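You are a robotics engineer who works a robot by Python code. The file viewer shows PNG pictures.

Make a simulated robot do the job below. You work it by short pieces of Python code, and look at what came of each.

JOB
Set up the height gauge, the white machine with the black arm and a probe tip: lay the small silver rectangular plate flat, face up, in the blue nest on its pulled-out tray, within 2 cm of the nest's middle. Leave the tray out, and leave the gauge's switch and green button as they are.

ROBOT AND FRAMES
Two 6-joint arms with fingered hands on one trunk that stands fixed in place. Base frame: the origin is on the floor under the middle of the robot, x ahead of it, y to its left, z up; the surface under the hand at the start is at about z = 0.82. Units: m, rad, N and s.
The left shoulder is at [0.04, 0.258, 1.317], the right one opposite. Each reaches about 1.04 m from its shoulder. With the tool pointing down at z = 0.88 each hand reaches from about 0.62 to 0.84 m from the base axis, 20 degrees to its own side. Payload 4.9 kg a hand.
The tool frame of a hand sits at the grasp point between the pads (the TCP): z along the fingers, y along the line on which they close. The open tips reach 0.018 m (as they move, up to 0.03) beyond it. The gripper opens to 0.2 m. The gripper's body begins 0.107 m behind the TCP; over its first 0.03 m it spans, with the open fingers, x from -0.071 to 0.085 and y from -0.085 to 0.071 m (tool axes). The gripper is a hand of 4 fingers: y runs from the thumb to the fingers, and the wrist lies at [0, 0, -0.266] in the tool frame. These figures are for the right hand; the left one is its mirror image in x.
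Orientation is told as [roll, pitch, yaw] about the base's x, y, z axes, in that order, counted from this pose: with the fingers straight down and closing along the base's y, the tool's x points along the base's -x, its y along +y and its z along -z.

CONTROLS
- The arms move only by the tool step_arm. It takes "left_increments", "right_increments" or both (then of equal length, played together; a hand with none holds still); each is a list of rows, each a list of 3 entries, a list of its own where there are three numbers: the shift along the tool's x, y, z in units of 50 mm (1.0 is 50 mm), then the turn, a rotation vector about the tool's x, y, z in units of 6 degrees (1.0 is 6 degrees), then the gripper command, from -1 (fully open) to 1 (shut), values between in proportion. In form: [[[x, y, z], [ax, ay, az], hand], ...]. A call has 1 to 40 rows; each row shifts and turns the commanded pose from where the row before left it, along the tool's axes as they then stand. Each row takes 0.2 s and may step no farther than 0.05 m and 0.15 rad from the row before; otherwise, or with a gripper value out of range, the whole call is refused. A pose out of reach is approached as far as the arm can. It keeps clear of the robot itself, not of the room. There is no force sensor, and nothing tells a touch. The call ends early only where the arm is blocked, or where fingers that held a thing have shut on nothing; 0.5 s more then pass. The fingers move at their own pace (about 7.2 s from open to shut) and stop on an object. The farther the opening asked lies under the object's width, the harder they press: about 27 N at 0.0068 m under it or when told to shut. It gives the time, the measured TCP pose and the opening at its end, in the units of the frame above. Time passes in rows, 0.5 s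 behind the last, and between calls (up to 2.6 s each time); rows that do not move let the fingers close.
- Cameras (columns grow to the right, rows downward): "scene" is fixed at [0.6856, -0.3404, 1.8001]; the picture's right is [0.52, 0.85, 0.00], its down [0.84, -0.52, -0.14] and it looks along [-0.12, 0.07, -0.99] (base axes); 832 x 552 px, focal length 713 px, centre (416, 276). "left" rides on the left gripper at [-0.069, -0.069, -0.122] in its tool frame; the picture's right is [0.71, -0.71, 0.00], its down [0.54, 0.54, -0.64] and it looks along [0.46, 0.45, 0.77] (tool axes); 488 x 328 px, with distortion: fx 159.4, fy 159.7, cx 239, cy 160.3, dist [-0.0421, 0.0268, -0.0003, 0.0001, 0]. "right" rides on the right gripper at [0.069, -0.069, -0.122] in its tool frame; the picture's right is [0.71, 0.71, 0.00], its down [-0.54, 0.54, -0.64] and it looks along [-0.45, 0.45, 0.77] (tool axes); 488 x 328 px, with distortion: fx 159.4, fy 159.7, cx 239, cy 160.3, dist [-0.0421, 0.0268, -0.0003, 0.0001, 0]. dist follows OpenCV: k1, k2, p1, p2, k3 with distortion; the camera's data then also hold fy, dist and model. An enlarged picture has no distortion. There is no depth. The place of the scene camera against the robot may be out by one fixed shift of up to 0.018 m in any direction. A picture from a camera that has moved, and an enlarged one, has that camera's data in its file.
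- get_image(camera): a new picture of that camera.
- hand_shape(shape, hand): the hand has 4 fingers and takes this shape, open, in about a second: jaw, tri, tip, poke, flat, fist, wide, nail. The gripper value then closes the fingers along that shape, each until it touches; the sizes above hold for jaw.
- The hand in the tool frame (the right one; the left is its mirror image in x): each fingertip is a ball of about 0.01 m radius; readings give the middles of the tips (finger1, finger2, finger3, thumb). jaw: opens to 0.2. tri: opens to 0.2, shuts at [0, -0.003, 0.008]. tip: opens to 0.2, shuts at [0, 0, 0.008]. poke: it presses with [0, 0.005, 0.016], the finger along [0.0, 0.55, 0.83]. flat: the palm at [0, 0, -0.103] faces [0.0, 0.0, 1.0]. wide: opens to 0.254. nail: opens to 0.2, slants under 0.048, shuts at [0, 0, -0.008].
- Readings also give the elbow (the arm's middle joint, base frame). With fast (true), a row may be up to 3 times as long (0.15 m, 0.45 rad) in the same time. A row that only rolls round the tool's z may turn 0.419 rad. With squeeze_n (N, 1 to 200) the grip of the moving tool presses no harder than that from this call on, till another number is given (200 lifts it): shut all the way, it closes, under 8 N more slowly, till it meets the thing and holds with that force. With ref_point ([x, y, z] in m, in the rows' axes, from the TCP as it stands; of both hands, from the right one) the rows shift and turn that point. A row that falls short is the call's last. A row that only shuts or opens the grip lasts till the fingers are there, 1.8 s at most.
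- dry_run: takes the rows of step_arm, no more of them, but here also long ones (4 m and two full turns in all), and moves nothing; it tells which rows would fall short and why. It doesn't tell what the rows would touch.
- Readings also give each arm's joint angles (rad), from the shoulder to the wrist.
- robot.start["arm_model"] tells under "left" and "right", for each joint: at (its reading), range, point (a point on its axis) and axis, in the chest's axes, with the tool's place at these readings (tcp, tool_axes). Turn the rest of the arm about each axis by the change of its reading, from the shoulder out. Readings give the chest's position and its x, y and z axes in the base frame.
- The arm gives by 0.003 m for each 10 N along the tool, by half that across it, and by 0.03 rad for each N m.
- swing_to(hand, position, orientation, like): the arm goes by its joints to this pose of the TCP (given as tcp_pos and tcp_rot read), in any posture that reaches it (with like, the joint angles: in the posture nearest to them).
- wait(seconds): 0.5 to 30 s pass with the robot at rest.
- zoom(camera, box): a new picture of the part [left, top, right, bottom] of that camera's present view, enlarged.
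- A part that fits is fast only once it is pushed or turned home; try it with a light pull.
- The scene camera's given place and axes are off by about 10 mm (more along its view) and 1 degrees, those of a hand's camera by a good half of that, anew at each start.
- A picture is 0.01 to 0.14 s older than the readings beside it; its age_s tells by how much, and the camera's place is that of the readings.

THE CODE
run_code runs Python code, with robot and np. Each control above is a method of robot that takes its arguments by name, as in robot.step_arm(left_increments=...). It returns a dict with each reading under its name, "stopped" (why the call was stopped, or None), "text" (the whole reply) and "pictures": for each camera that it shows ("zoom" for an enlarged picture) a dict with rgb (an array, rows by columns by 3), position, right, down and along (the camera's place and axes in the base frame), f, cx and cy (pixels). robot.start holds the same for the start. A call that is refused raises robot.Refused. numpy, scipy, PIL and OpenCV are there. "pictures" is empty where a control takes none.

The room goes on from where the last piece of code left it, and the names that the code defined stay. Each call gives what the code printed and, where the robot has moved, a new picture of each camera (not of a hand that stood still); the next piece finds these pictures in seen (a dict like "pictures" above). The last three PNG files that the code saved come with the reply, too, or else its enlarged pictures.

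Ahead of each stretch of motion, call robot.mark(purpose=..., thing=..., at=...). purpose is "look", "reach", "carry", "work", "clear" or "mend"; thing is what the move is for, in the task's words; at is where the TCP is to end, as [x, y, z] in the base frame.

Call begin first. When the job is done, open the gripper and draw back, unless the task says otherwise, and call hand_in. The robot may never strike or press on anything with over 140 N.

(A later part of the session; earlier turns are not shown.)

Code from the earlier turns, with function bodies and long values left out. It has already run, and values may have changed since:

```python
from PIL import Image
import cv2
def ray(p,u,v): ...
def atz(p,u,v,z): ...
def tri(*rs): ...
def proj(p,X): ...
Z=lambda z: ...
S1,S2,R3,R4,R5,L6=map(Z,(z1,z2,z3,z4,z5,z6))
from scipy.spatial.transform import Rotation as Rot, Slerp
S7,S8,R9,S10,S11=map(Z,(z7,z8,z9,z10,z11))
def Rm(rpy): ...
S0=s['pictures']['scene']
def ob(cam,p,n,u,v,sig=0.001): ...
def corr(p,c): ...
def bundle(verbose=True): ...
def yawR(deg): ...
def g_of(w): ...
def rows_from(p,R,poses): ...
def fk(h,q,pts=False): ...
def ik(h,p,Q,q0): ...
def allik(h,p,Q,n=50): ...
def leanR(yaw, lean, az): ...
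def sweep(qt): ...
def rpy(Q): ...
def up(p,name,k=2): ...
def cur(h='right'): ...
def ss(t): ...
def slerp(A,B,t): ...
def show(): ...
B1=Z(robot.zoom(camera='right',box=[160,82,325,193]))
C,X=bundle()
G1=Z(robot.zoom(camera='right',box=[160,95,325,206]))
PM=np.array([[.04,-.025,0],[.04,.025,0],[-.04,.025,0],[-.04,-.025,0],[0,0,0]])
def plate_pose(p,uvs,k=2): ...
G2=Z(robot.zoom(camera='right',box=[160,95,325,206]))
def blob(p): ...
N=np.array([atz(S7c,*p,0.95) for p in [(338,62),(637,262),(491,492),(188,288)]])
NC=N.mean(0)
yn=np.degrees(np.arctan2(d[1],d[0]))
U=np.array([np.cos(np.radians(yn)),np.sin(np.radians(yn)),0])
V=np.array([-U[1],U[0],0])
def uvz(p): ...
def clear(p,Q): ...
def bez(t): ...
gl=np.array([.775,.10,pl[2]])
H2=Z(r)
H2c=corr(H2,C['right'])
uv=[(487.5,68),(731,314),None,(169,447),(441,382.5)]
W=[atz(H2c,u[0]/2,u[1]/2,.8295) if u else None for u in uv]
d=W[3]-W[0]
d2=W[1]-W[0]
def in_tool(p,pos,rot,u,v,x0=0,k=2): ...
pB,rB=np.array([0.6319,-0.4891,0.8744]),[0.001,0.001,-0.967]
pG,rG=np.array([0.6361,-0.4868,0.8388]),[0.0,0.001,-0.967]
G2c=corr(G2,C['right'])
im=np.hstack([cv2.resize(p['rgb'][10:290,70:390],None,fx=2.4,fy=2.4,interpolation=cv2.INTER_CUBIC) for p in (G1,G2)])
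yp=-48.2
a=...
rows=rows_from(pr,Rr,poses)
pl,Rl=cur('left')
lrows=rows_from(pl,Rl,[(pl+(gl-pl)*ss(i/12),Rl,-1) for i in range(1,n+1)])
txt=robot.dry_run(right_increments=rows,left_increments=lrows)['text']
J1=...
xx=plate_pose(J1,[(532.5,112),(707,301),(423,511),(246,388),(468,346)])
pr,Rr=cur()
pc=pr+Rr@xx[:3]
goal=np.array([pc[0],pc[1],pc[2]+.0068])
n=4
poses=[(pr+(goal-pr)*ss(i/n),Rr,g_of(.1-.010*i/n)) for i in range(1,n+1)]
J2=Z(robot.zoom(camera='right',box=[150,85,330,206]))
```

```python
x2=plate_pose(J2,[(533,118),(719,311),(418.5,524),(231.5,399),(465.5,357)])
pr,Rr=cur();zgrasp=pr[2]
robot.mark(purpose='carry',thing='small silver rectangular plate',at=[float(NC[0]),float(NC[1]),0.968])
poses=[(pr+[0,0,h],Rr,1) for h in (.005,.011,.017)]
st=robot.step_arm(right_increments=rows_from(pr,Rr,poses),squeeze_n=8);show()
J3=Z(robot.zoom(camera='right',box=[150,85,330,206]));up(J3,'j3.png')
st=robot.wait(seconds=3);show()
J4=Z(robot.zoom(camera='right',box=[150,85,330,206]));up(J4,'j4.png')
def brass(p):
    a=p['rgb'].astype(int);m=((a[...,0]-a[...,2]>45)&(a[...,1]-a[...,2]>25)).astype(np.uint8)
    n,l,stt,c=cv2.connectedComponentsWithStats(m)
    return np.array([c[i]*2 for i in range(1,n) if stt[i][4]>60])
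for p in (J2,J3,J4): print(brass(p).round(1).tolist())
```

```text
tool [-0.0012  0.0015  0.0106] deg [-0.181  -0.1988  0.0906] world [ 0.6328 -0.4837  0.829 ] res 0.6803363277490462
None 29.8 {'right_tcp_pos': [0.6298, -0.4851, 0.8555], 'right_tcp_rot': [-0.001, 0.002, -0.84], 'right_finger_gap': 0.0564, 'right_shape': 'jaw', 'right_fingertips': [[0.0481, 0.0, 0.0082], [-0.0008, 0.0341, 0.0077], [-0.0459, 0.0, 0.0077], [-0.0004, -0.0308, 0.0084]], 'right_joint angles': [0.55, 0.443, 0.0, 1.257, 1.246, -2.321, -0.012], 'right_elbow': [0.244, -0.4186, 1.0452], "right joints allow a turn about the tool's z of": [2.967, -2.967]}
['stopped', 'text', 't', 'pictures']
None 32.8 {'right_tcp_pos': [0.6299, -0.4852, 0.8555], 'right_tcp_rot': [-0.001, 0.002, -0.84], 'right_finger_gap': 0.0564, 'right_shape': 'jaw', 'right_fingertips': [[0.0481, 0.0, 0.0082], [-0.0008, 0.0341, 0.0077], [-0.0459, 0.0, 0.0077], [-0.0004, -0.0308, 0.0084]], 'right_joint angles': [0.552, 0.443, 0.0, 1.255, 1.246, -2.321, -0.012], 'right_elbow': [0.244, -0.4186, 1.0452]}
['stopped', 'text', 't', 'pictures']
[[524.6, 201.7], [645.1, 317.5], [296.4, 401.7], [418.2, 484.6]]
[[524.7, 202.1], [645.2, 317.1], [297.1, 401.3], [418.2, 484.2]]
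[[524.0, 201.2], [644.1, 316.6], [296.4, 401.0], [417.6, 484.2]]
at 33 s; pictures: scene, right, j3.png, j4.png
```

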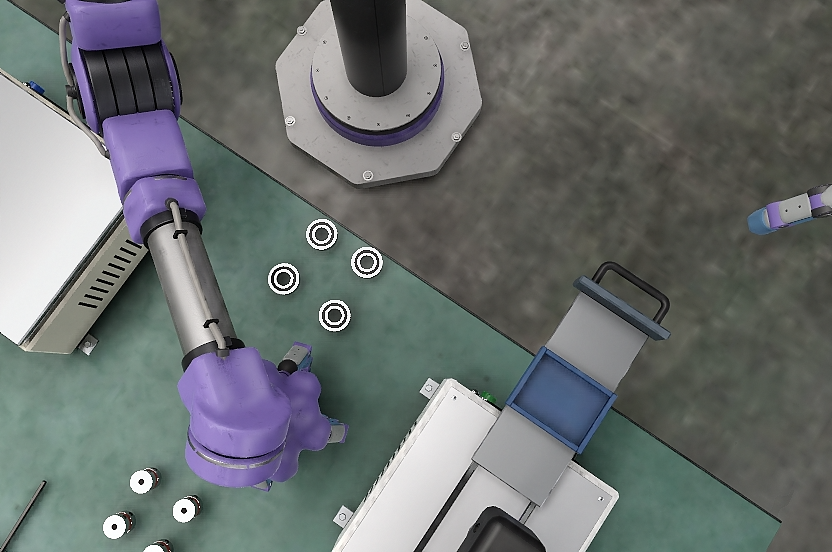

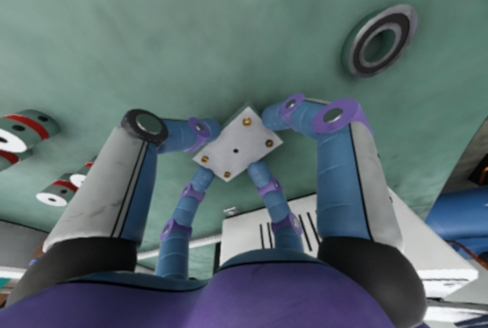

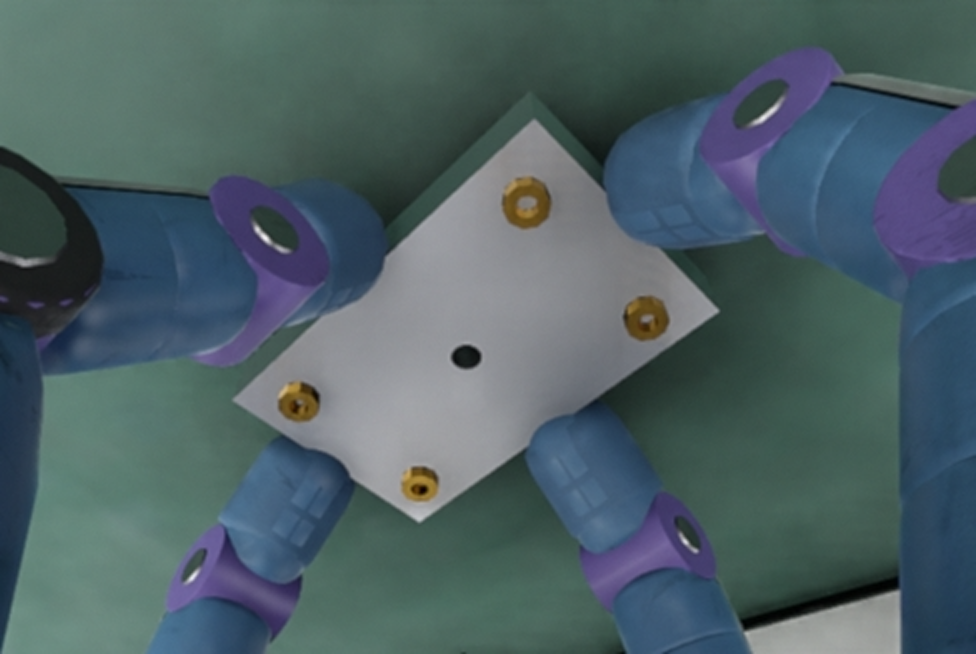

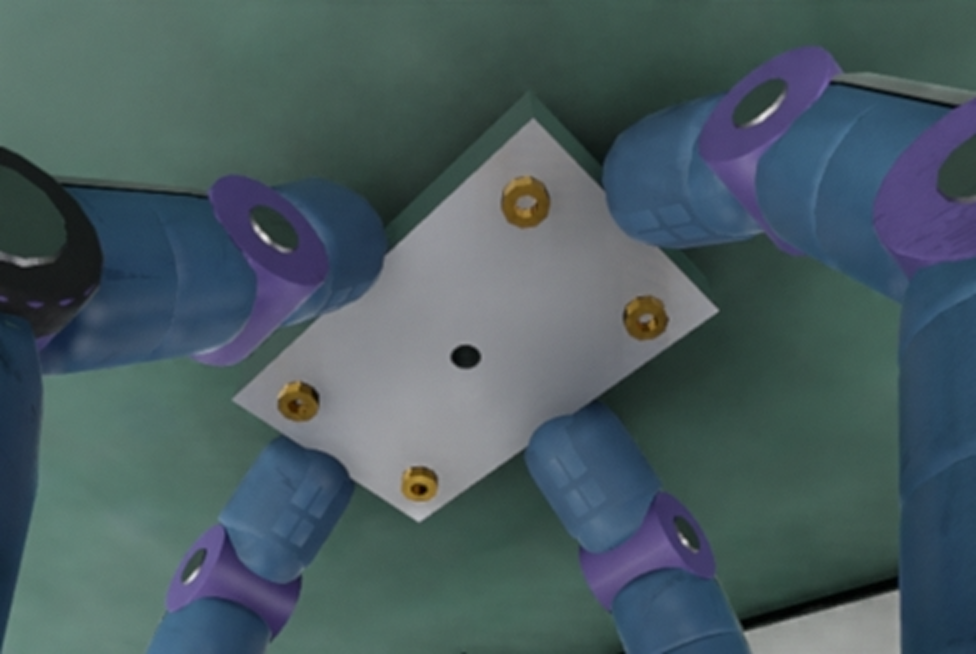

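```python
S0c=corr(S0,C['scene']);print('bench edge',[uvz(atz(S0c,*p,.82)) for p in [(300,198),(500,334),(780,521)]])
HP=[(np.array(a),r) for a,r in [([.04,.025,.021],0),([.04,-.025,.021],0),([-.04,.025,.021],0),([-.04,-.025,.021],0),([.048,0,.008],.011),([-.048,0,.008],.011),([.085,0,-.05],.016),([-.085,0,-.05],.016),([.069,-.069,-.13],.03),([0,-.075,-.05],.016),([0,.075,-.05],.016),([0,0,-.14],.085)]]
pr,Rr=cur()
end=np.array([NC[0],NC[1],.995])-yawR(yn)@np.array([x2[0],x2[1],0])
def xyz(u,v,z): return np.array([NC[0],NC[1],z])+u*U+v*V
CP=np.array([pr,xyz(-.265,-.185,.92),xyz(-.245,-.10,1.02),xyz(-.13,-.035,1.015),end-.03*U+[0,0,.015],end])
n=38;poses=[];q=np.array(st['right_joint angles']);cl=[];mx=0;el=[]
for i in range(1,n+1):
    t=0.7*ss(i/n)+0.3*i/n;p=bez(t)
    lean=14*np.sin(np.pi*np.clip((t-.03)/.9,0,1))**1.5
    Q=leanR(yp+(yn-yp)*ss(t/.8),lean,10)
    q,e=ik('right',p,Q,q);assert e<1e-3;poses.append((p,Q,1));cl.append(clear(p,Q));mx=max(mx,abs(q[5]));el.append(fk('right',q,True)[2][3])
    if i%3==0: print(uvz(p),cl[-1],round(q[5],2))
cl=np.min(cl,0);print(cl,mx,min(el,key=lambda e:e[2]))
rows=rows_from(pr,Rr,poses)
txt=robot.dry_run(right_increments=rows)['text'];print(txt)
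if 'every row' in txt and cl.min()>.02 and mx<2.78:
    robot.mark(purpose='carry',thing='small silver rectangular plate',at=[float(end[0]),float(end[1]),0.968])
    st=robot.step_arm(right_increments=rows,squeeze_n=8);show()
    K1=Z(robot.zoom(camera='right',box=[150,85,330,206]));up(K1,'k1.png',3)
    print(brass(K1).round(1).tolist())
```

```text
bench edge [array([-0.4267,  0.0416,  0.82  ]), array([-0.0923,  0.0388,  0.82  ]), array([0.3468, 0.0389, 0.82  ])]
[-0.2658 -0.1981  0.8675] [0.0538 0.1345 0.2885 0.1454] -2.37
[-0.2635 -0.1887  0.888 ] [0.0538 0.1298 0.2829 0.1437] -2.43
[-0.2568 -0.1719  0.9147] [0.0599 0.1247 0.2673 0.1427] -2.48
[-0.2426 -0.1477  0.9439] [0.0713 0.1268 0.2353 0.1412] -2.51
[-0.2185 -0.1185  0.9704] [0.0493 0.1141 0.1993 0.1156] -2.55
[-0.1848 -0.0876  0.9904] [0.0448 0.0839 0.1626 0.0726] -2.62
[-0.1444 -0.059   1.0024] [0.0539 0.0558 0.128  0.0505] -2.68
[-0.1024 -0.0355  1.0071] [0.0461 0.0395 0.0994 0.0496] -2.68
[-0.0646 -0.0186  1.0068] [0.0471 0.036  0.0826 0.035 ] -2.61
[-0.0351 -0.0083  1.0038] [0.0497 0.0308 0.0757 0.0311] -2.48
[-0.0155 -0.0033  0.9999] [0.0497 0.0259 0.0705 0.0357] -2.35
[-0.0047 -0.0017  0.9966] [0.0478 0.0226 0.0668 0.0373] -2.26
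[0.0436 0.021  0.0654 0.0299] 2.685569341815434 [ 0.2517 -0.3747  1.0309]
every row is in reach
right fingertips at the last pose, as now bent (base frame): [[0.75, -0.214, 0.986], [0.781, -0.163, 0.986], [0.836, -0.176, 0.986], [0.806, -0.223, 0.986]]
None 40.7 {'right_tcp_pos': [0.7948, -0.1941, 0.994], 'right_tcp_rot': [-0.001, -0.002, 0.407], 'right_finger_gap': 0.0567, 'right_shape': 'jaw', 'right_fingertips': [[0.05, -0.0009, 0.0082], [0.0006, 0.0329, 0.008], [-0.0457, 0.0011, 0.0072], [-0.0004, -0.0308, 0.0084]], 'right_joint angles': [1.203, -0.087, 0.0, 0.565, 0.749, -2.208, -1.124], 'right_elbow': [0.4006, -0.2278, 1.2131], "right joints allow a turn about the tool's z of": [4.014, -1.745]}
['stopped', 'text', 't', 'pictures']
[[521.8, 197.4], [644.9, 312.5], [297.5, 401.1], [420.1, 483.7]]
at 41 s; pictures: scene, right, k1.png
```

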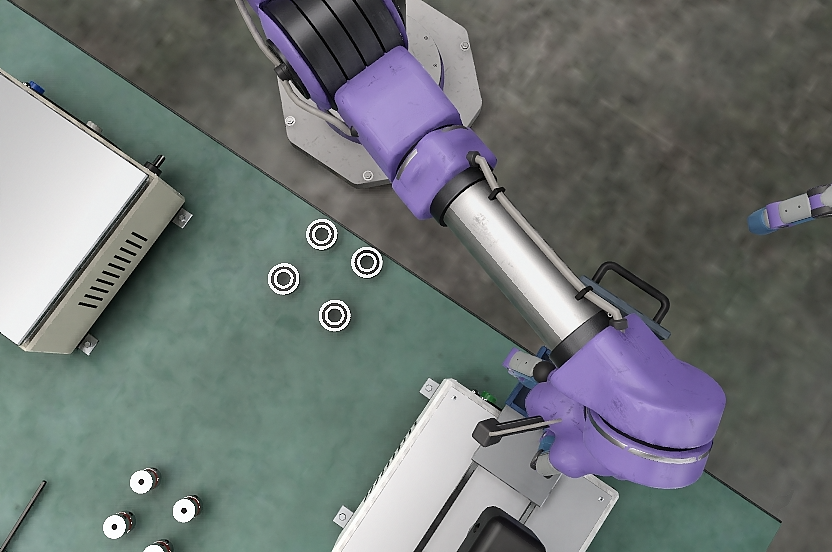

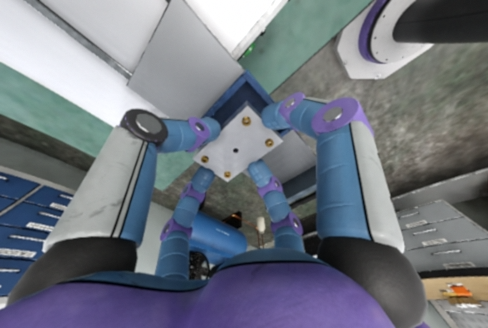

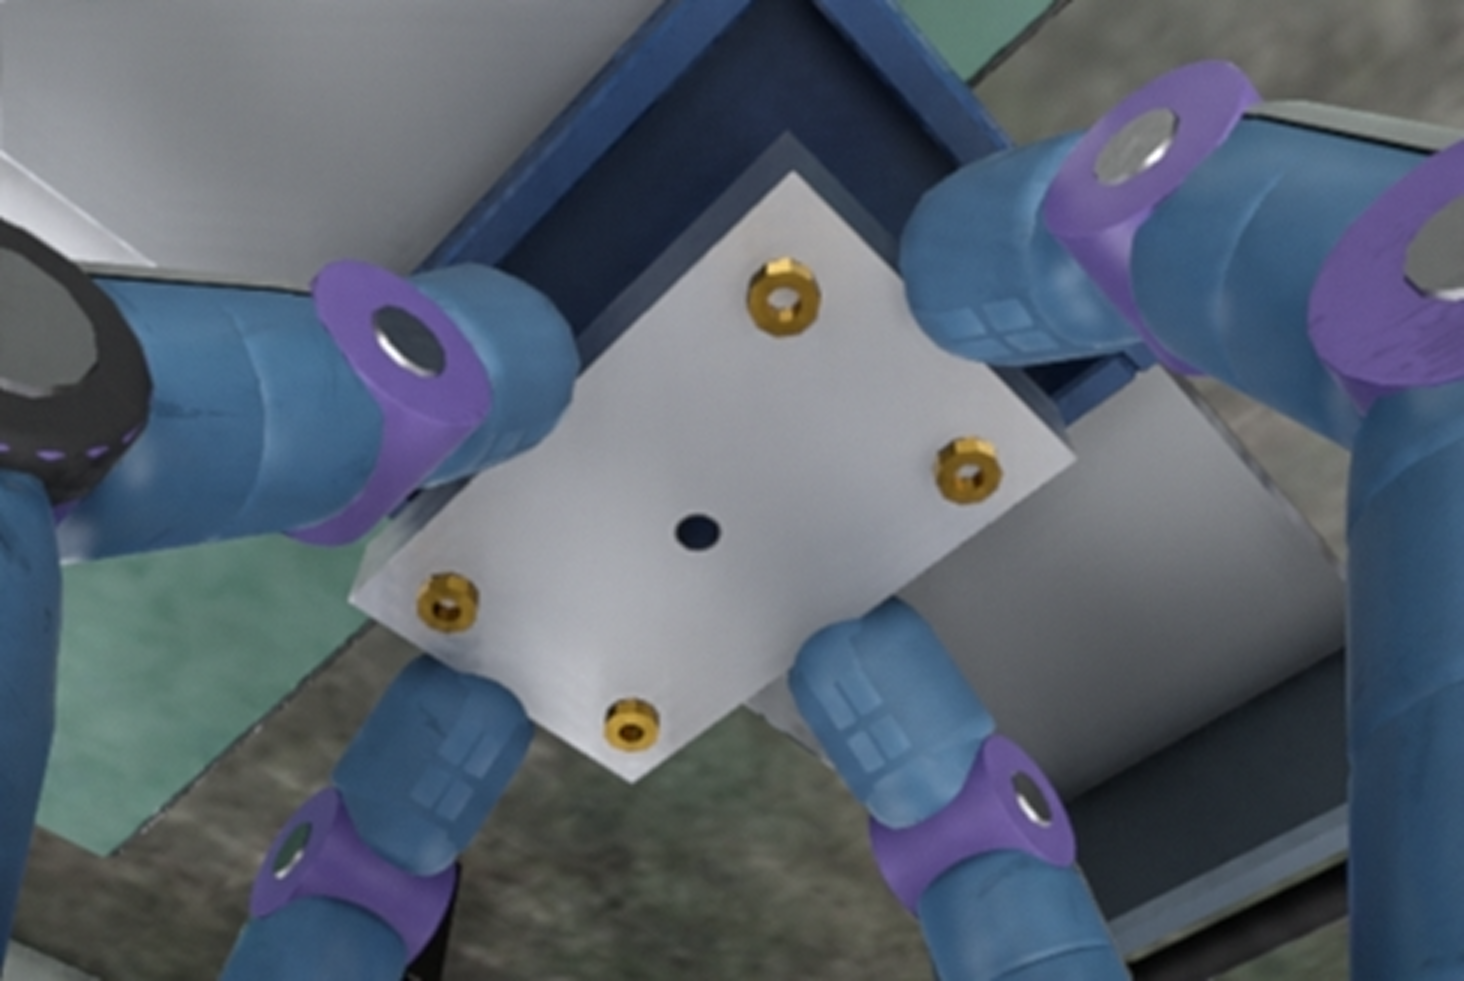

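```python
x3=plate_pose(K1,[(793,170),(1077,458),(632,785),(349,600),(697.5,532)],3)
K2=Z(robot.zoom(camera='right',box=[195,58,305,132]));up(K2,'k2.png',2)
K3=Z(robot.zoom(camera='right',box=[95,0,300,138]));up(K3,'k3.png',3)
K2c,K3c,K1c=corr(K2,C['right']),corr(K3,C['right']),corr(K1,C['right'])
print([2*proj(K2c,p) for p in N],[3*proj(K1c,p) for p in N])
print({n:3*proj(K3c,X[n]) for n in ('trayA','trayB','no2','scr1')})
```

```text
tool [0.0014 0.0009 0.0087] deg [-0.3627 -0.6695 -0.8921] world [ 0.7932 -0.1938  0.9853] res 0.6273802858811166
[array([787.8235, 618.5392]), array([320.7435, 967.2618]), array([-35.3926, 706.4209]), array([435.5834, 210.8639])] [array([1090.2634,  351.2524]), array([659.4707, 672.8829]), array([331.0026, 432.3066]), array([765.3886, -24.7508])]
{'trayA': array([579.5366, -36.6497]), 'trayB': array([230.6898, 611.1913]), 'no2': array([1068.9174,  503.1913]), 'scr1': array([1240.6094, -109.6445])}
at 41 s; pictures: k2.png, k3.png
```

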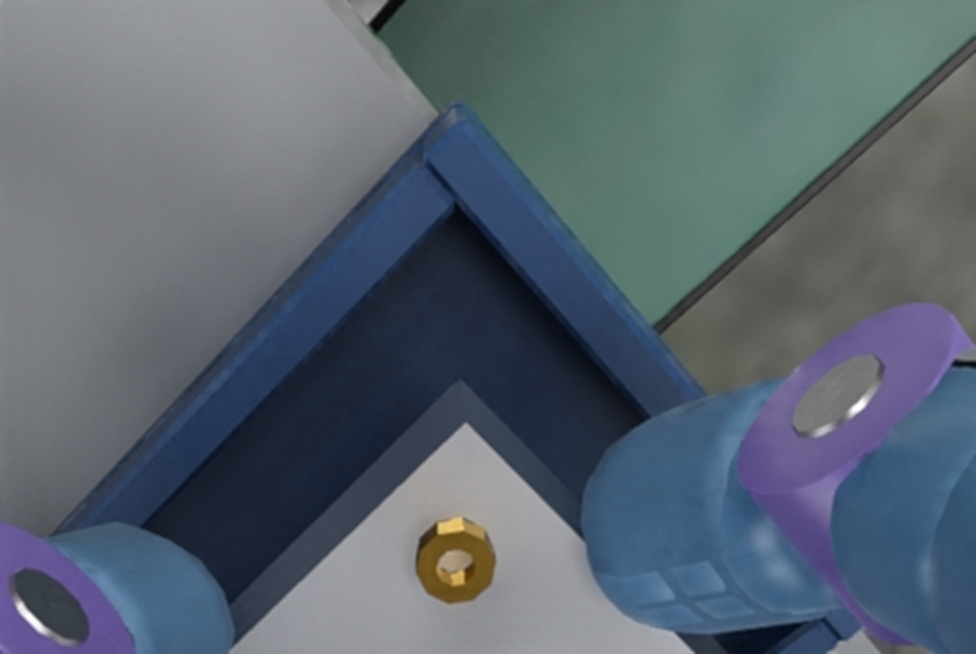

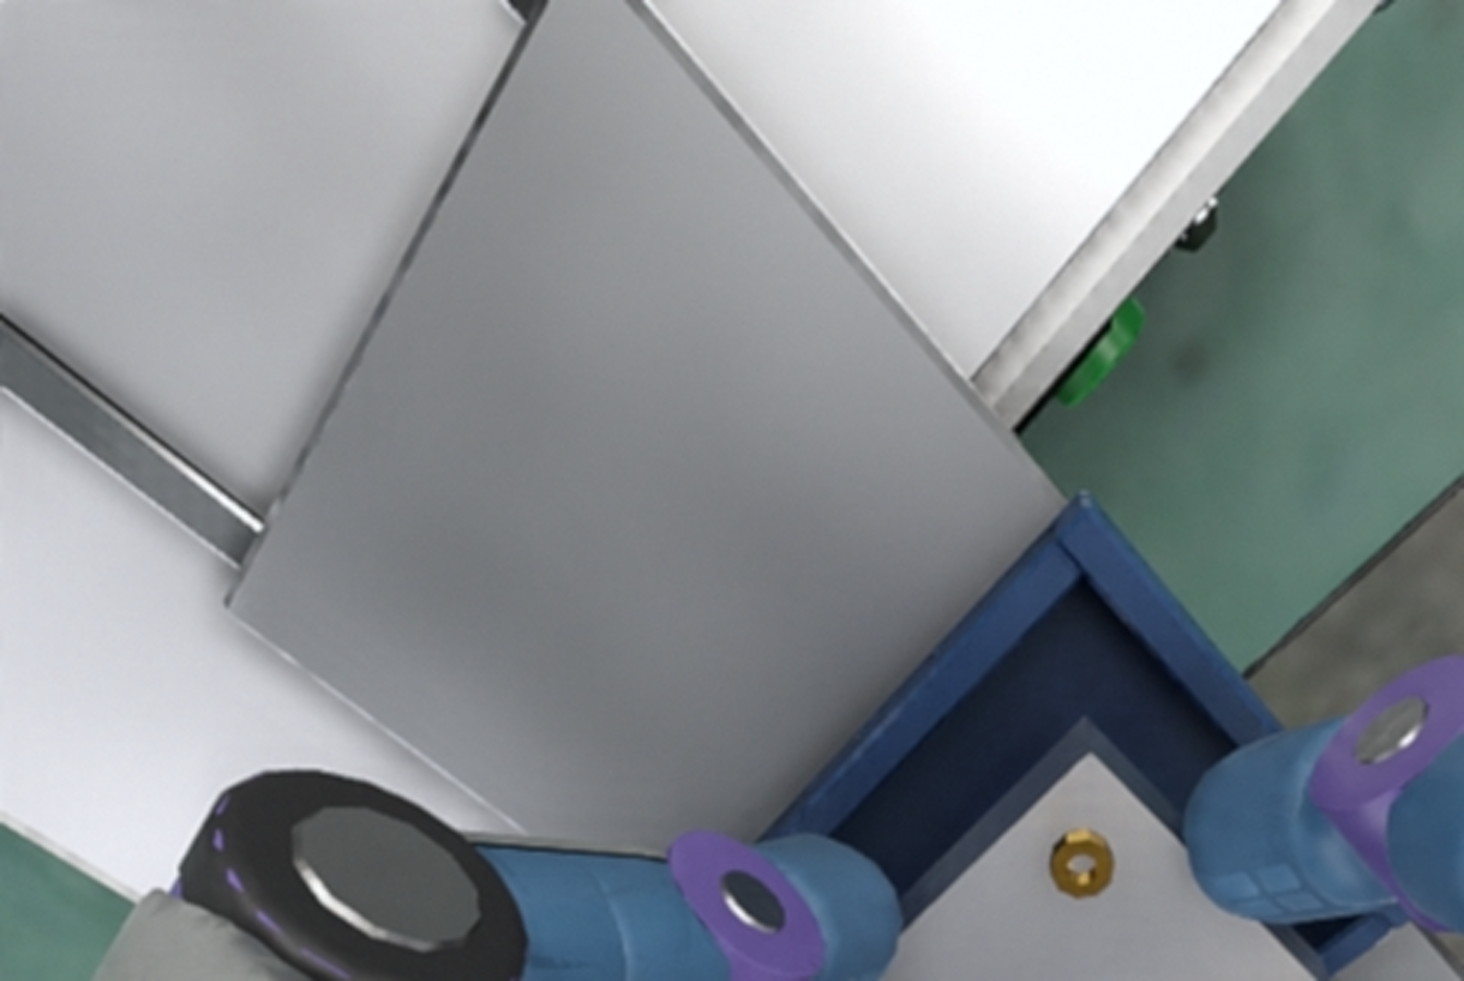

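```python
ob('right',K3,'trayB',228/3,606/3,.004)
for n,a,(p,b,k) in [('ni3',(188,288),(K2,(457,204),2)),('r1',(179,304),(K2,(421,167),2)),('r2',(349,43),(K1,(1135,372),3)),('r3',(340,57),(K1,(1121,353),3))]:
    ob('scene',S7,n,*a,.0008);ob('right',p,n,b[0]/k,b[1]/k,.004)
ob('right',K2,'no2',457/2,101/2,.005)
Cold=C
C,X=bundle()
x3=plate_pose(K1,[(793,170),(1077,458),(632,785),(349,600),(697.5,532)],3)
S7c=corr(S7,C['scene']);K2c,K1c=corr(K2,C['right']),corr(K1,C['right'])
zr=np.mean([X[k][2] for k in ('r1','r2','r3')]);print(zr)
N=np.array([atz(S7c,*p,zr-.001) for p in [(338,62),(637,262),(491,492),(188,288)]]);print(N,N.mean(0))
a=atz(K2c,457/2,204/2,zr-.001);b=atz(K2c,143/2,527/2,zr-.001);c=atz(K2c,650/2,417/2,zr-.001)
print(a,np.degrees(np.arctan2(*(b-a)[1::-1])),np.degrees(np.arctan2(*(c-a)[1::-1]))-90)
pr,Rr=cur();ax=Rr@Rot.from_rotvec(x3[3:]).apply([-1,0,0]);print('plate yaw',np.degrees(np.arctan2(ax[1],ax[0])))
im=S7['rgb'][200:540,420:700].astype(float);Image.fromarray(cv2.resize(np.clip(im*2,0,255).astype(np.uint8),None,fx=3,fy=3,interpolation=cv2.INTER_CUBIC)).save('rim.png')
m=(N[1]+N[2])/2
for h in (0,.005,.007,.009): print(h,(proj(S7c,m-[0,0,h])-[420,200])*3)
```

```text
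cost 17.149958472145023 75
scene [ 0.0077 -0.0147  0.0137 -0.0027  0.0068  0.0166]
right [ 0.0027  0.0023  0.0033  0.0038  0.0074 -0.0051]
left [-0.0035  0.0006  0.0042 -0.0021 -0.0071 -0.0056]
armscr [ 0.8243 -0.3504  1.1088] [0.0011 0.0008 0.0021]
base [-0.0002 -0.0003  0.0384] [0.001 0.001 0.008]
ni3 [ 0.7634 -0.2451  0.9588] [0.0008 0.0013 0.0068]
no1 [ 0.7299 -0.1769  0.9431] [0.0011 0.0011 0.0033]
no2 [ 0.7608 -0.2517  0.9446] [0.0008 0.0008 0.003 ]
no3 [ 0.8549 -0.2113  0.9522] [0.0015 0.0011 0.0034]
pl0 [ 0.5908 -0.4697  0.8309] [0.0007 0.0006 0.0019]
pl1 [ 0.6321 -0.4413  0.8298] [0.0008 0.0005 0.0016]
pl2 [ 0.6777 -0.507   0.83  ] [0.0009 0.0007 0.0015]
pl3 [ 0.6365 -0.5355  0.8306] [0.0008 0.0008 0.0016]
pl4 [ 0.6342 -0.4884  0.8303] [0.0008 0.0006 0.0017]
r1 [ 0.766  -0.2488  0.9542] [0.0009 0.0014 0.0082]
r2 [ 0.7347 -0.1764  0.9542] [0.0007 0.0011 0.0026]
r3 [ 0.7363 -0.1805  0.9548] [0.0007 0.0011 0.0026]
scr1 [ 0.7241 -0.299   0.9344] [0.001  0.0008 0.0019]
scr2 [ 0.9142 -0.2171  0.9315] [0.0015 0.001  0.0023]
tB1 [ 0.6704 -0.4628  0.8665] [0.0007 0.0006 0.0007]
tB3 [ 0.5931 -0.5161  0.8663] [0.0006 0.0006 0.0008]
tf1 [ 0.6997 -0.1035  0.9422] [0.0014 0.0016 0.0036]
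tf2 [ 0.788  -0.0654  0.9415] [0.0017 0.0019 0.0041]
tipleft0 [ 0.8366 -0.0688  1.1835] [0.0008 0.0008 0.001 ]
tipleft2 [0.6372 0.0262 1.1833] [0.0008 0.0009 0.001 ]
tipleft3 [ 0.6894 -0.1208  1.1832] [0.0008 0.0008 0.001 ]
tipright0 [ 0.3741 -0.4893  1.2186] [0.0009 0.0008 0.0009]
tipright1 [ 0.5204 -0.4382  1.2176] [0.0008 0.0008 0.001 ]
tipright2 [ 0.5714 -0.5846  1.2183] [0.0008 0.0008 0.001 ]
trayA [ 0.7936 -0.319   0.9402] [0.0012 0.0008 0.002 ]
trayB [ 0.8809 -0.2818  0.9406] [0.0014 0.0006 0.002 ]
tool [0.0007 0.0006 0.0086] deg [-0.3835 -0.6075 -0.9024] world [ 0.7939 -0.1938  0.9854] res 0.6273828357626599
0.9543809391316058
[[ 0.7376 -0.1812  0.9534]
 [ 0.8196 -0.1456  0.9534]
 [ 0.8466 -0.2085  0.9534]
 [ 0.7643 -0.2445  0.9534]] [ 0.792  -0.195   0.9534]
[ 0.7635 -0.2439  0.9534] 23.172694881158026 24.50472804884383
plate yaw 24.220358836754325
0 [433.0796 529.842 ]
0.005 [418.0218 525.9718]
0.007 [412.0492 524.4367]
0.009 [406.105 522.909]
at 41 s; pictures: rim.png
```

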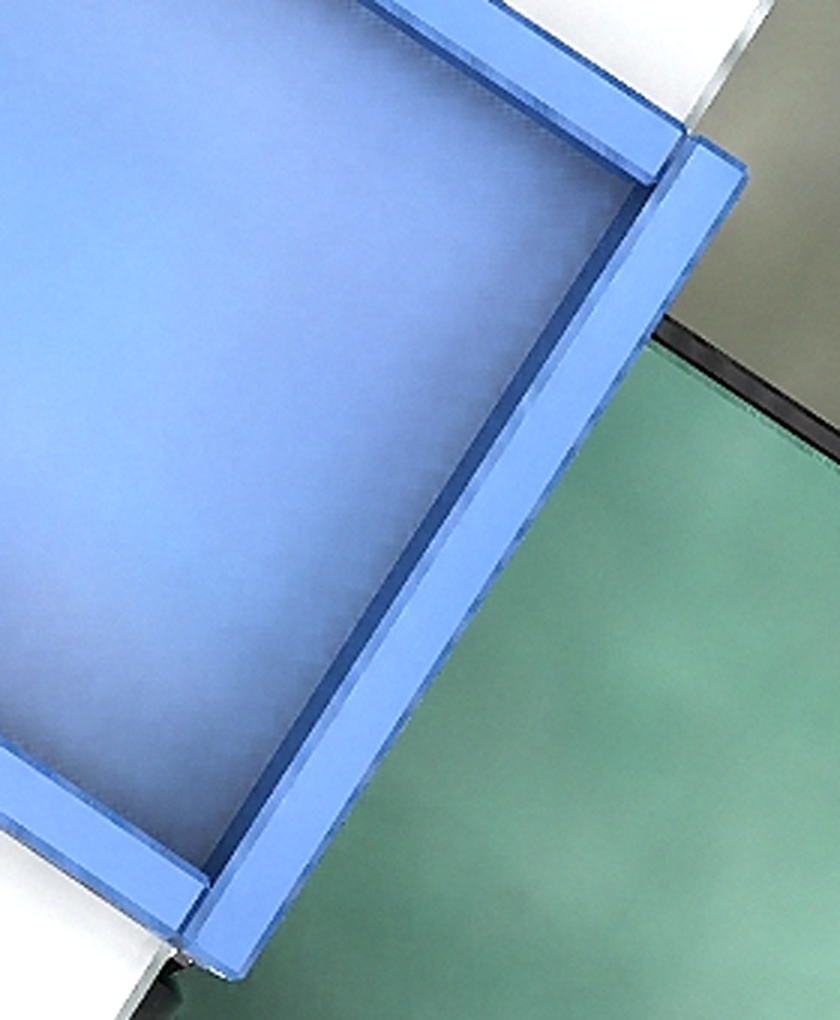

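```python
NC=np.array([.7917,-.1947,.9545])
pr,Rr=cur();pc=pr+Rr@x3[:3]
goal=np.array([pr[0]+NC[0]-pc[0],pr[1]+NC[1]-pc[1],.9712]);Qg=Rot.from_euler('z',-.6,degrees=True).as_matrix()@Rr
n=7
poses=[(pr+(goal-pr)*np.array([ss(i/4),ss(i/4),ss(i/n)]),slerp(Rr,Qg,ss(i/4)),1) for i in range(1,n+1)]
robot.mark(purpose='carry',thing='small silver rectangular plate',at=list(map(float,goal)))
st=robot.step_arm(right_increments=rows_from(pr,Rr,poses),squeeze_n=8);print(goal);show()
M1=Z(robot.zoom(camera='right',box=[150,76,330,197]));up(M1,'m1.png',3)
```

```text
[ 0.7926 -0.195   0.9712]
None 42.3 {'right_tcp_pos': [0.792, -0.1967, 0.9776], 'right_tcp_rot': [-0.008, 0.002, 0.4], 'right_finger_gap': 0.0572, 'right_shape': 'jaw', 'right_fingertips': [[0.0477, -0.0004, 0.0066], [-0.0003, 0.0327, 0.0074], [-0.046, 0.0001, 0.0072], [-0.0004, -0.0308, 0.0084]], 'right_joint angles': [1.176, -0.087, 0.0, 0.571, 0.719, -2.173, -1.138], 'right_elbow': [0.3953, -0.2256, 1.2019], "right joints allow a turn about the tool's z of": [4.014, -1.745]}
['stopped', 'text', 't', 'pictures']
at 42 s; pictures: scene, right, m1.png
```

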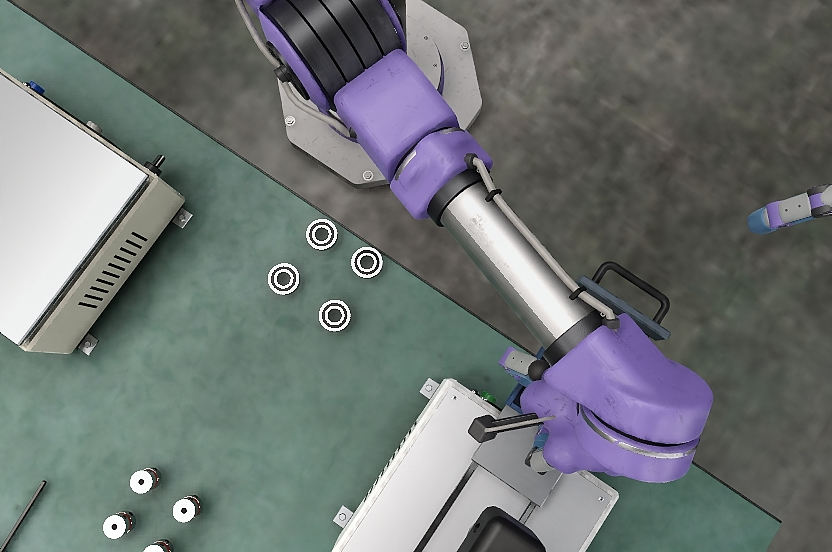

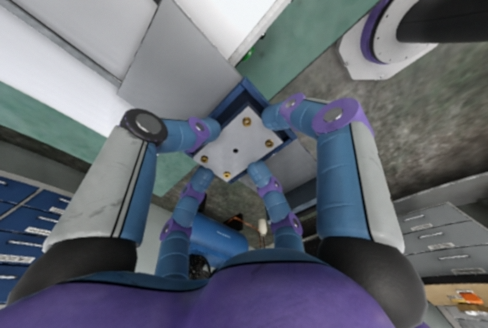

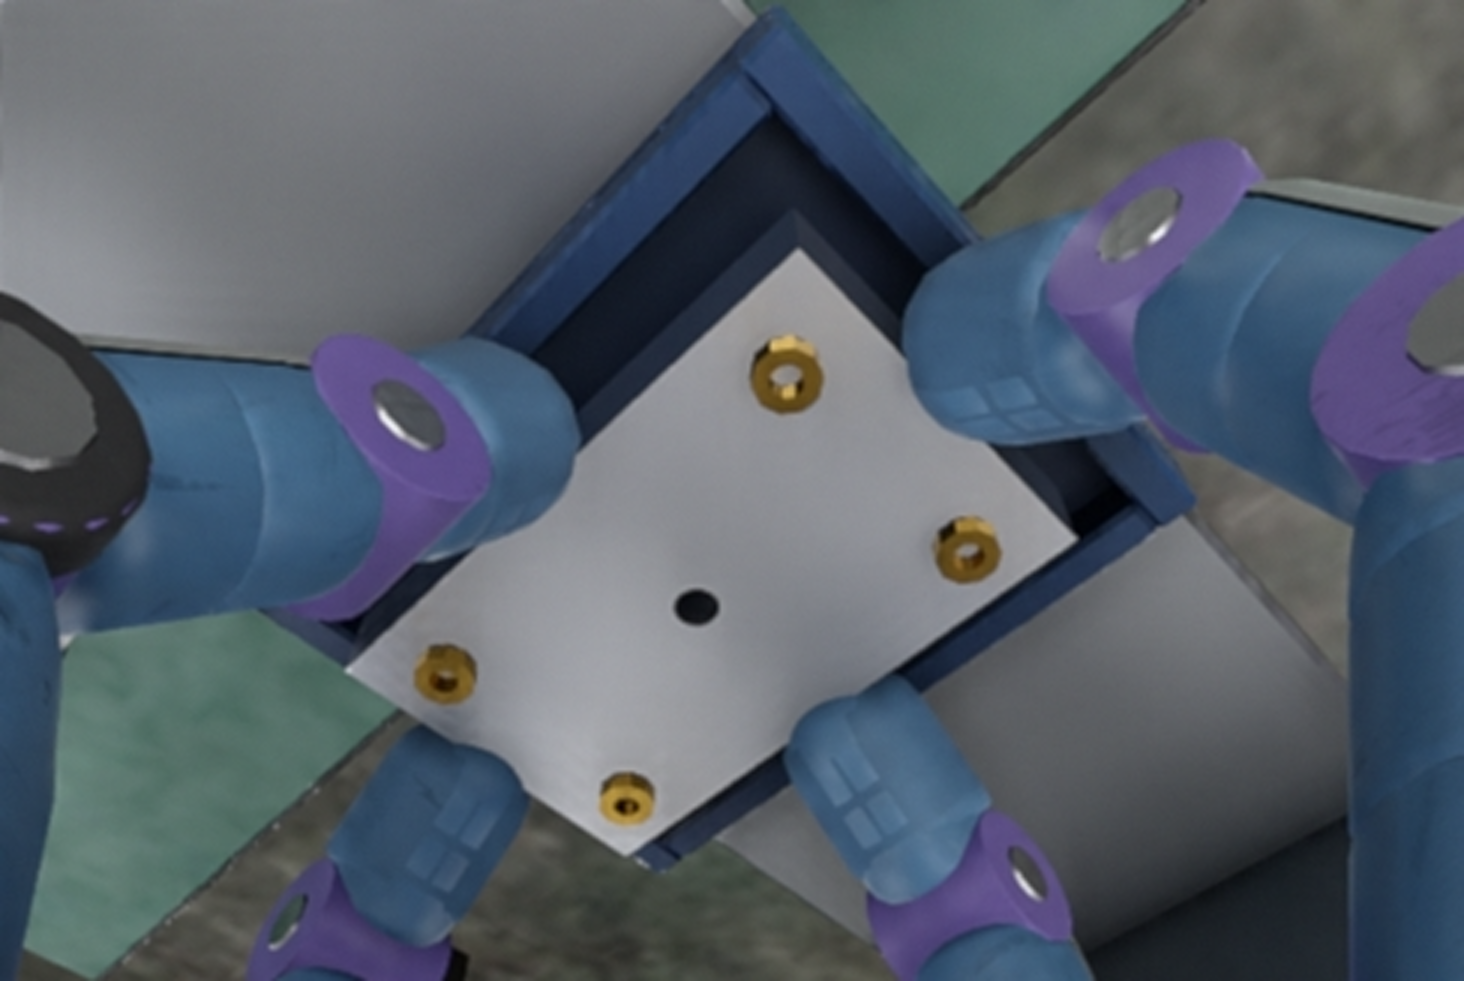

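```python
x4=plate_pose(M1,[(798,247),(1078,539),(628,856),(345,669),(696.5,607)],3)
M1c=corr(M1,C['right']);pr,Rr=cur()
W=pr+(Rr@(x4[:3]+Rot.from_rotvec(x4[3:]).apply(PM)).T).T
print('plate',np.array([uvz(w) for w in W]))
for z in (.954,.9585):
    print(z,np.array([uvz(atz(M1c,u/3,v/3,z)) for u,v in [(775,110),(1135,502),(353,632),(655,843)]]))
print(uvz(tri(ray(M1c,1156/3,522/3),ray(S7c,349,43))[0]),uvz(tri(ray(M1c,680/3,857/3),ray(S7c,647,243))[0]))
```

```text
tool [-0.0002  0.0016  0.0093] deg [-0.1869  0.1761 -0.1326] world [ 0.7916 -0.1952  0.9683] res 0.9481663448851805
plate [[-0.0405 -0.0251  0.9686]
 [-0.0401  0.0249  0.9684]
 [ 0.0399  0.0242  0.968 ]
 [ 0.0395 -0.0258  0.9682]
 [-0.0003 -0.0005  0.9683]]
0.954 [[-0.0456 -0.0331  0.954 ]
 [-0.0454  0.0353  0.954 ]
 [ 0.0449 -0.0247  0.954 ]
 [ 0.0462  0.0349  0.954 ]]
0.9585 [[-0.0463 -0.0341  0.9585]
 [-0.0462  0.0321  0.9585]
 [ 0.0413 -0.026   0.9585]
 [ 0.0426  0.0318  0.9585]]
[-0.0452  0.0395  0.9546] [0.0443 0.0389 0.9557]
at 42 s; pictures: none, as the robot has not moved
```

```python
robot.mark(purpose='clear',thing='small silver rectangular plate',at=[0.792,-0.196,0.978])
rows=[[[0,0,-.1],[0,0,0],1.0],[[0,0,0],[0,0,0],1.0],[[0,0,0],[0,0,0],g_of(.10)]]
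st=robot.step_arm(right_increments=rows,squeeze_n=8);show()
M2=Z(robot.zoom(camera='right',box=[150,76,330,197]));up(M2,'m2.png',3)
```

```text
None 44.2 {'right_tcp_pos': [0.792, -0.1948, 0.9774], 'right_tcp_rot': [-0.001, -0.004, 0.4], 'right_finger_gap': 0.1009, 'right_shape': 'jaw', 'right_fingertips': [[0.06, 0.0, 0.008], [0.0002, 0.0602, 0.0076], [-0.0603, 0.0001, 0.0076], [-0.0004, -0.0607, 0.0082]], 'right_joint angles': [1.166, -0.087, 0.0, 0.592, 0.731, -2.185, -1.129], 'right_elbow': [0.397, -0.2262, 1.2001], "right joints allow a turn about the tool's z of": [4.014, -1.745]}
['stopped', 'text', 't', 'pictures']
at 44 s; pictures: scene, right, m2.png
```

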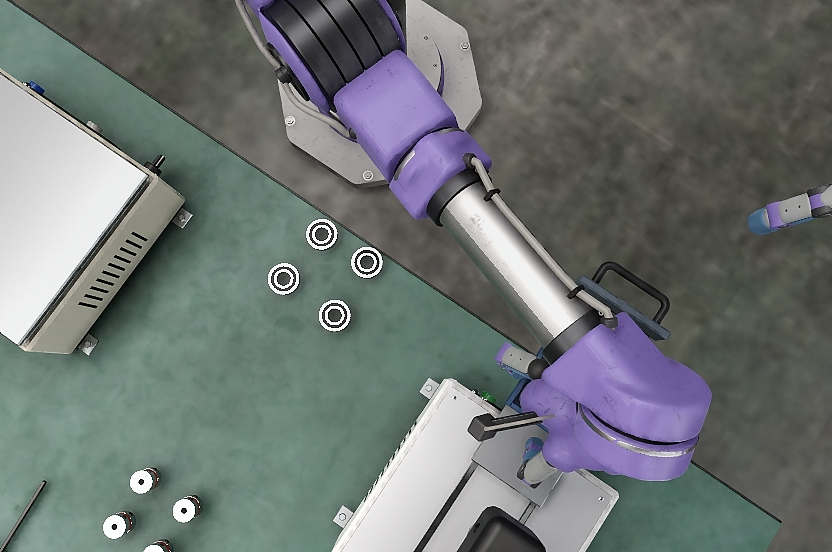

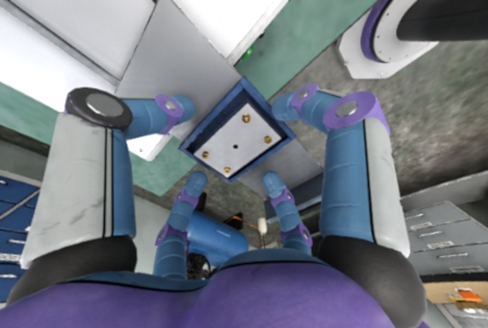

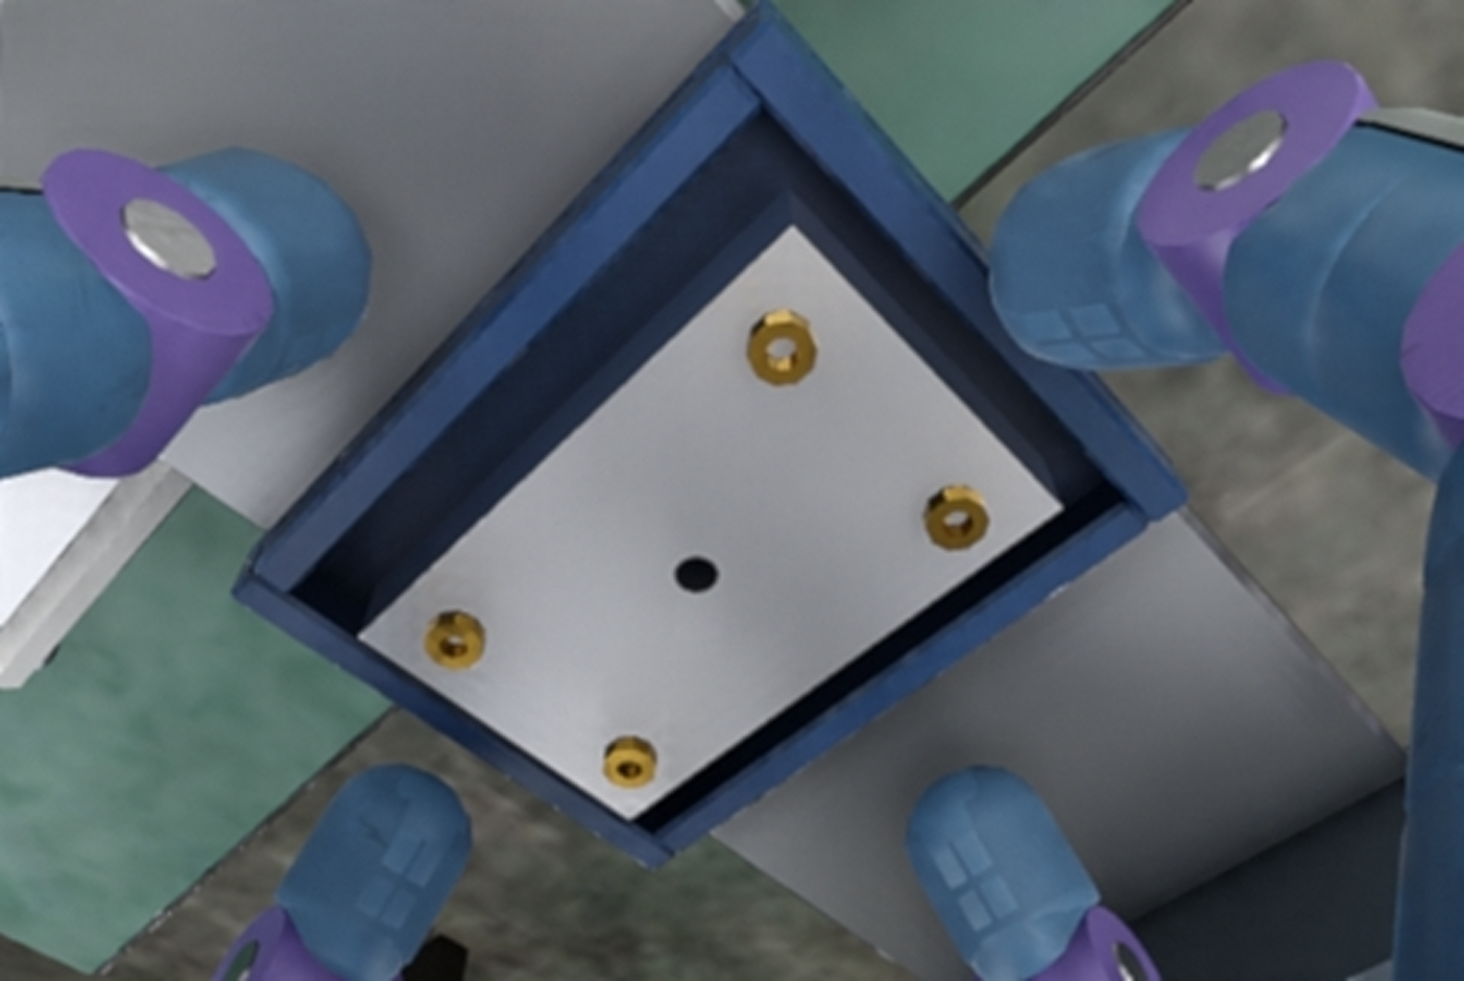

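```python
x5=plate_pose(M2,[(793,224),(1064,508),(632,821),(357,635),(696,574)],3)
pr,Rr=cur();goal=xyz(-.005,.02,1.13);n=16
poses=[(pr+(goal-pr)*np.array([ss((i-3)/9),ss((i-3)/9),ss(i/n)]),Rr,g_of(.10) if i<3 else -1) for i in range(1,n+1)]
q=np.array(st['right_joint angles'])
for p,Q,_ in poses:
    q,e=ik('right',p,Q,q);assert e<1e-3
print(q)
rows=rows_from(pr,Rr,poses)
txt=robot.dry_run(right_increments=rows)['text'];print(txt)
if 'every row' in txt:
    robot.mark(purpose='clear',thing='small silver rectangular plate',at=list(map(float,goal)))
    st=robot.step_arm(right_increments=rows);show()
    F1=Z(robot.zoom(camera='right',box=[170,10,320,111]));up(F1,'f1.png',2)
    F2=Z(robot.zoom(camera='scene',box=[450,250,700,520]))
    Image.fromarray(np.hstack([S2['rgb'][:,80:660],F2['rgb'][:,80:660]])).save('f2.png')
    F3=Z(robot.zoom(camera='scene',box=[480,340,645,460]));up(F3,'f3.png',1)
```

```text
tool [0.0008 0.0006 0.0182] deg [-0.2089  0.5652 -0.0972] world [ 0.7911 -0.1945  0.9592] res 2.073220642610522
[ 1.312  -0.1144  0.      0.703   1.1158 -2.6988 -0.7262]
every row is in reach
right fingertips at the last pose, as now bent (base frame): [[0.724, -0.202, 1.121], [0.756, -0.124, 1.121], [0.835, -0.155, 1.121], [0.803, -0.234, 1.121]]
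None 47.7 {'right_tcp_pos': [0.7796, -0.1785, 1.1284], 'right_tcp_rot': [-0.001, -0.005, 0.401], 'right_finger_gap': 0.1985, 'right_shape': 'jaw', 'right_fingertips': [[0.1085, -0.0001, 0.0086], [-0.0003, 0.1101, 0.0086], [-0.1093, 0.0006, 0.0085], [-0.0002, -0.1099, 0.0078]], 'right_joint angles': [1.307, -0.115, 0.0, 0.707, 1.11, -2.695, -0.731], 'right_elbow': [0.4081, -0.2144, 1.2512], "right joints allow a turn about the tool's z of": [3.665, -2.269]}
['stopped', 'text', 't', 'pictures']
at 48 s; pictures: scene, right, f1.png, f2.png, f3.png
```

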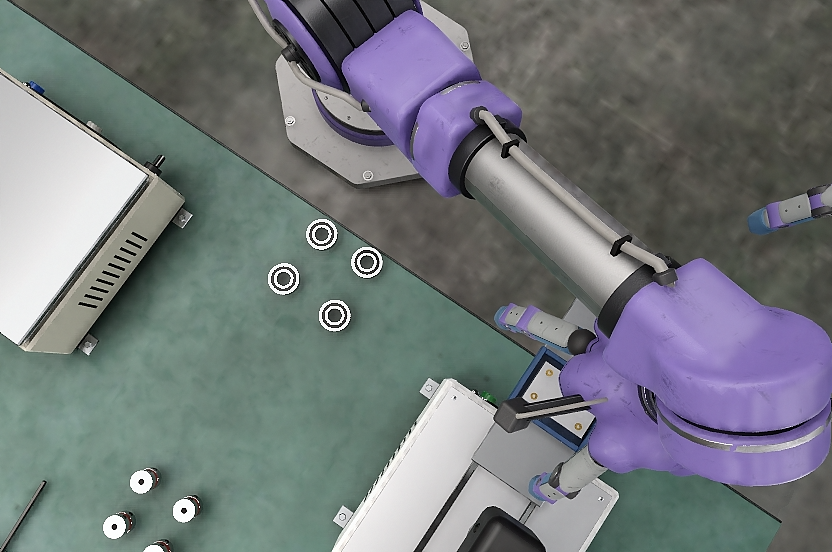

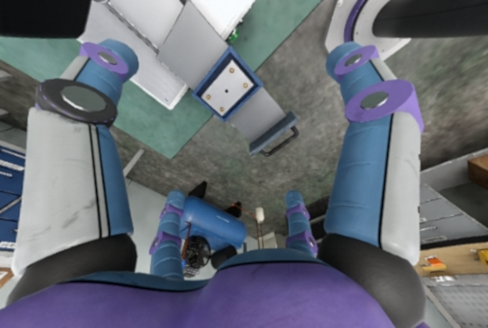

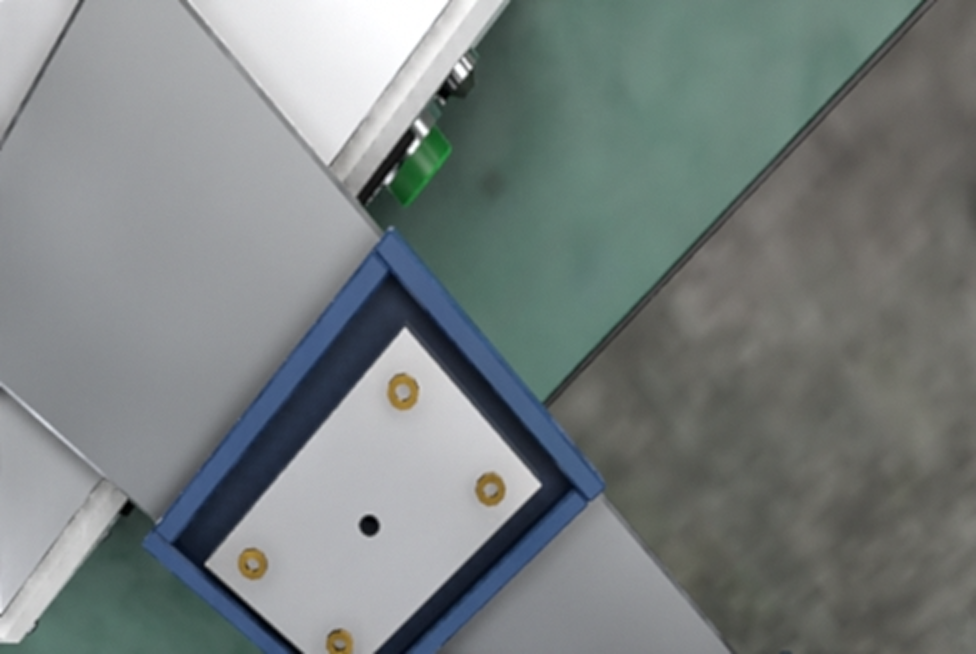

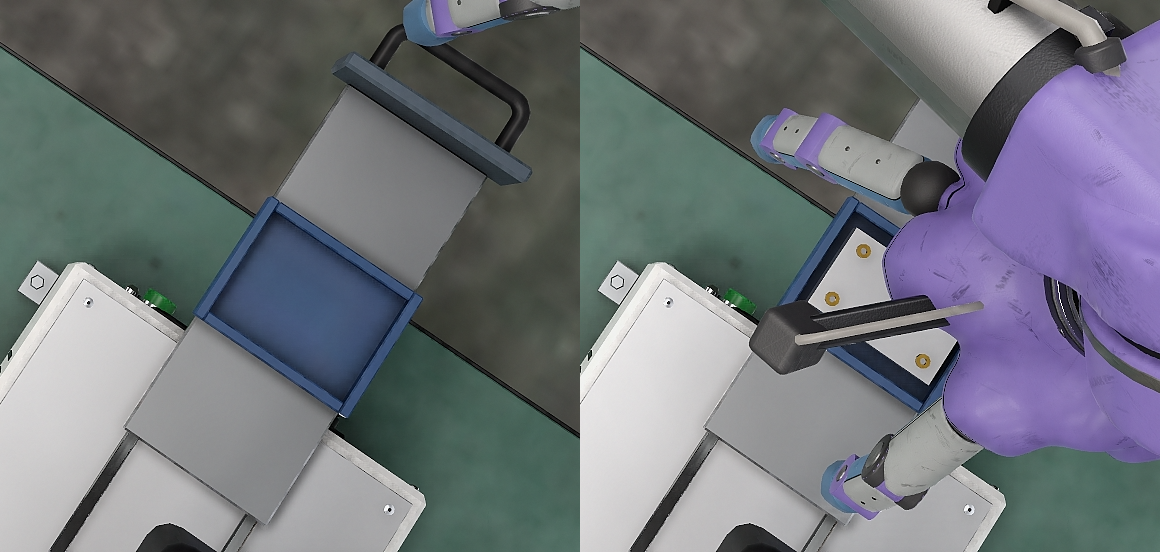

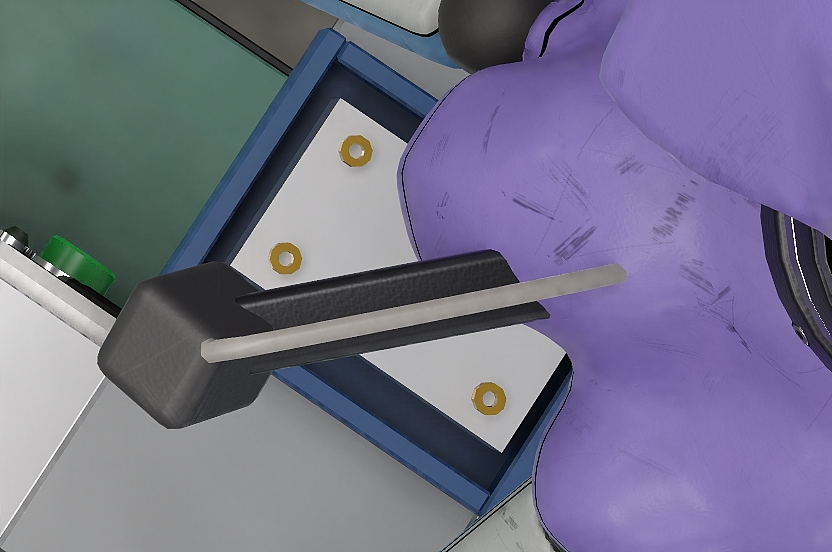

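Request:
hand_in()

```text
Handed in.
```

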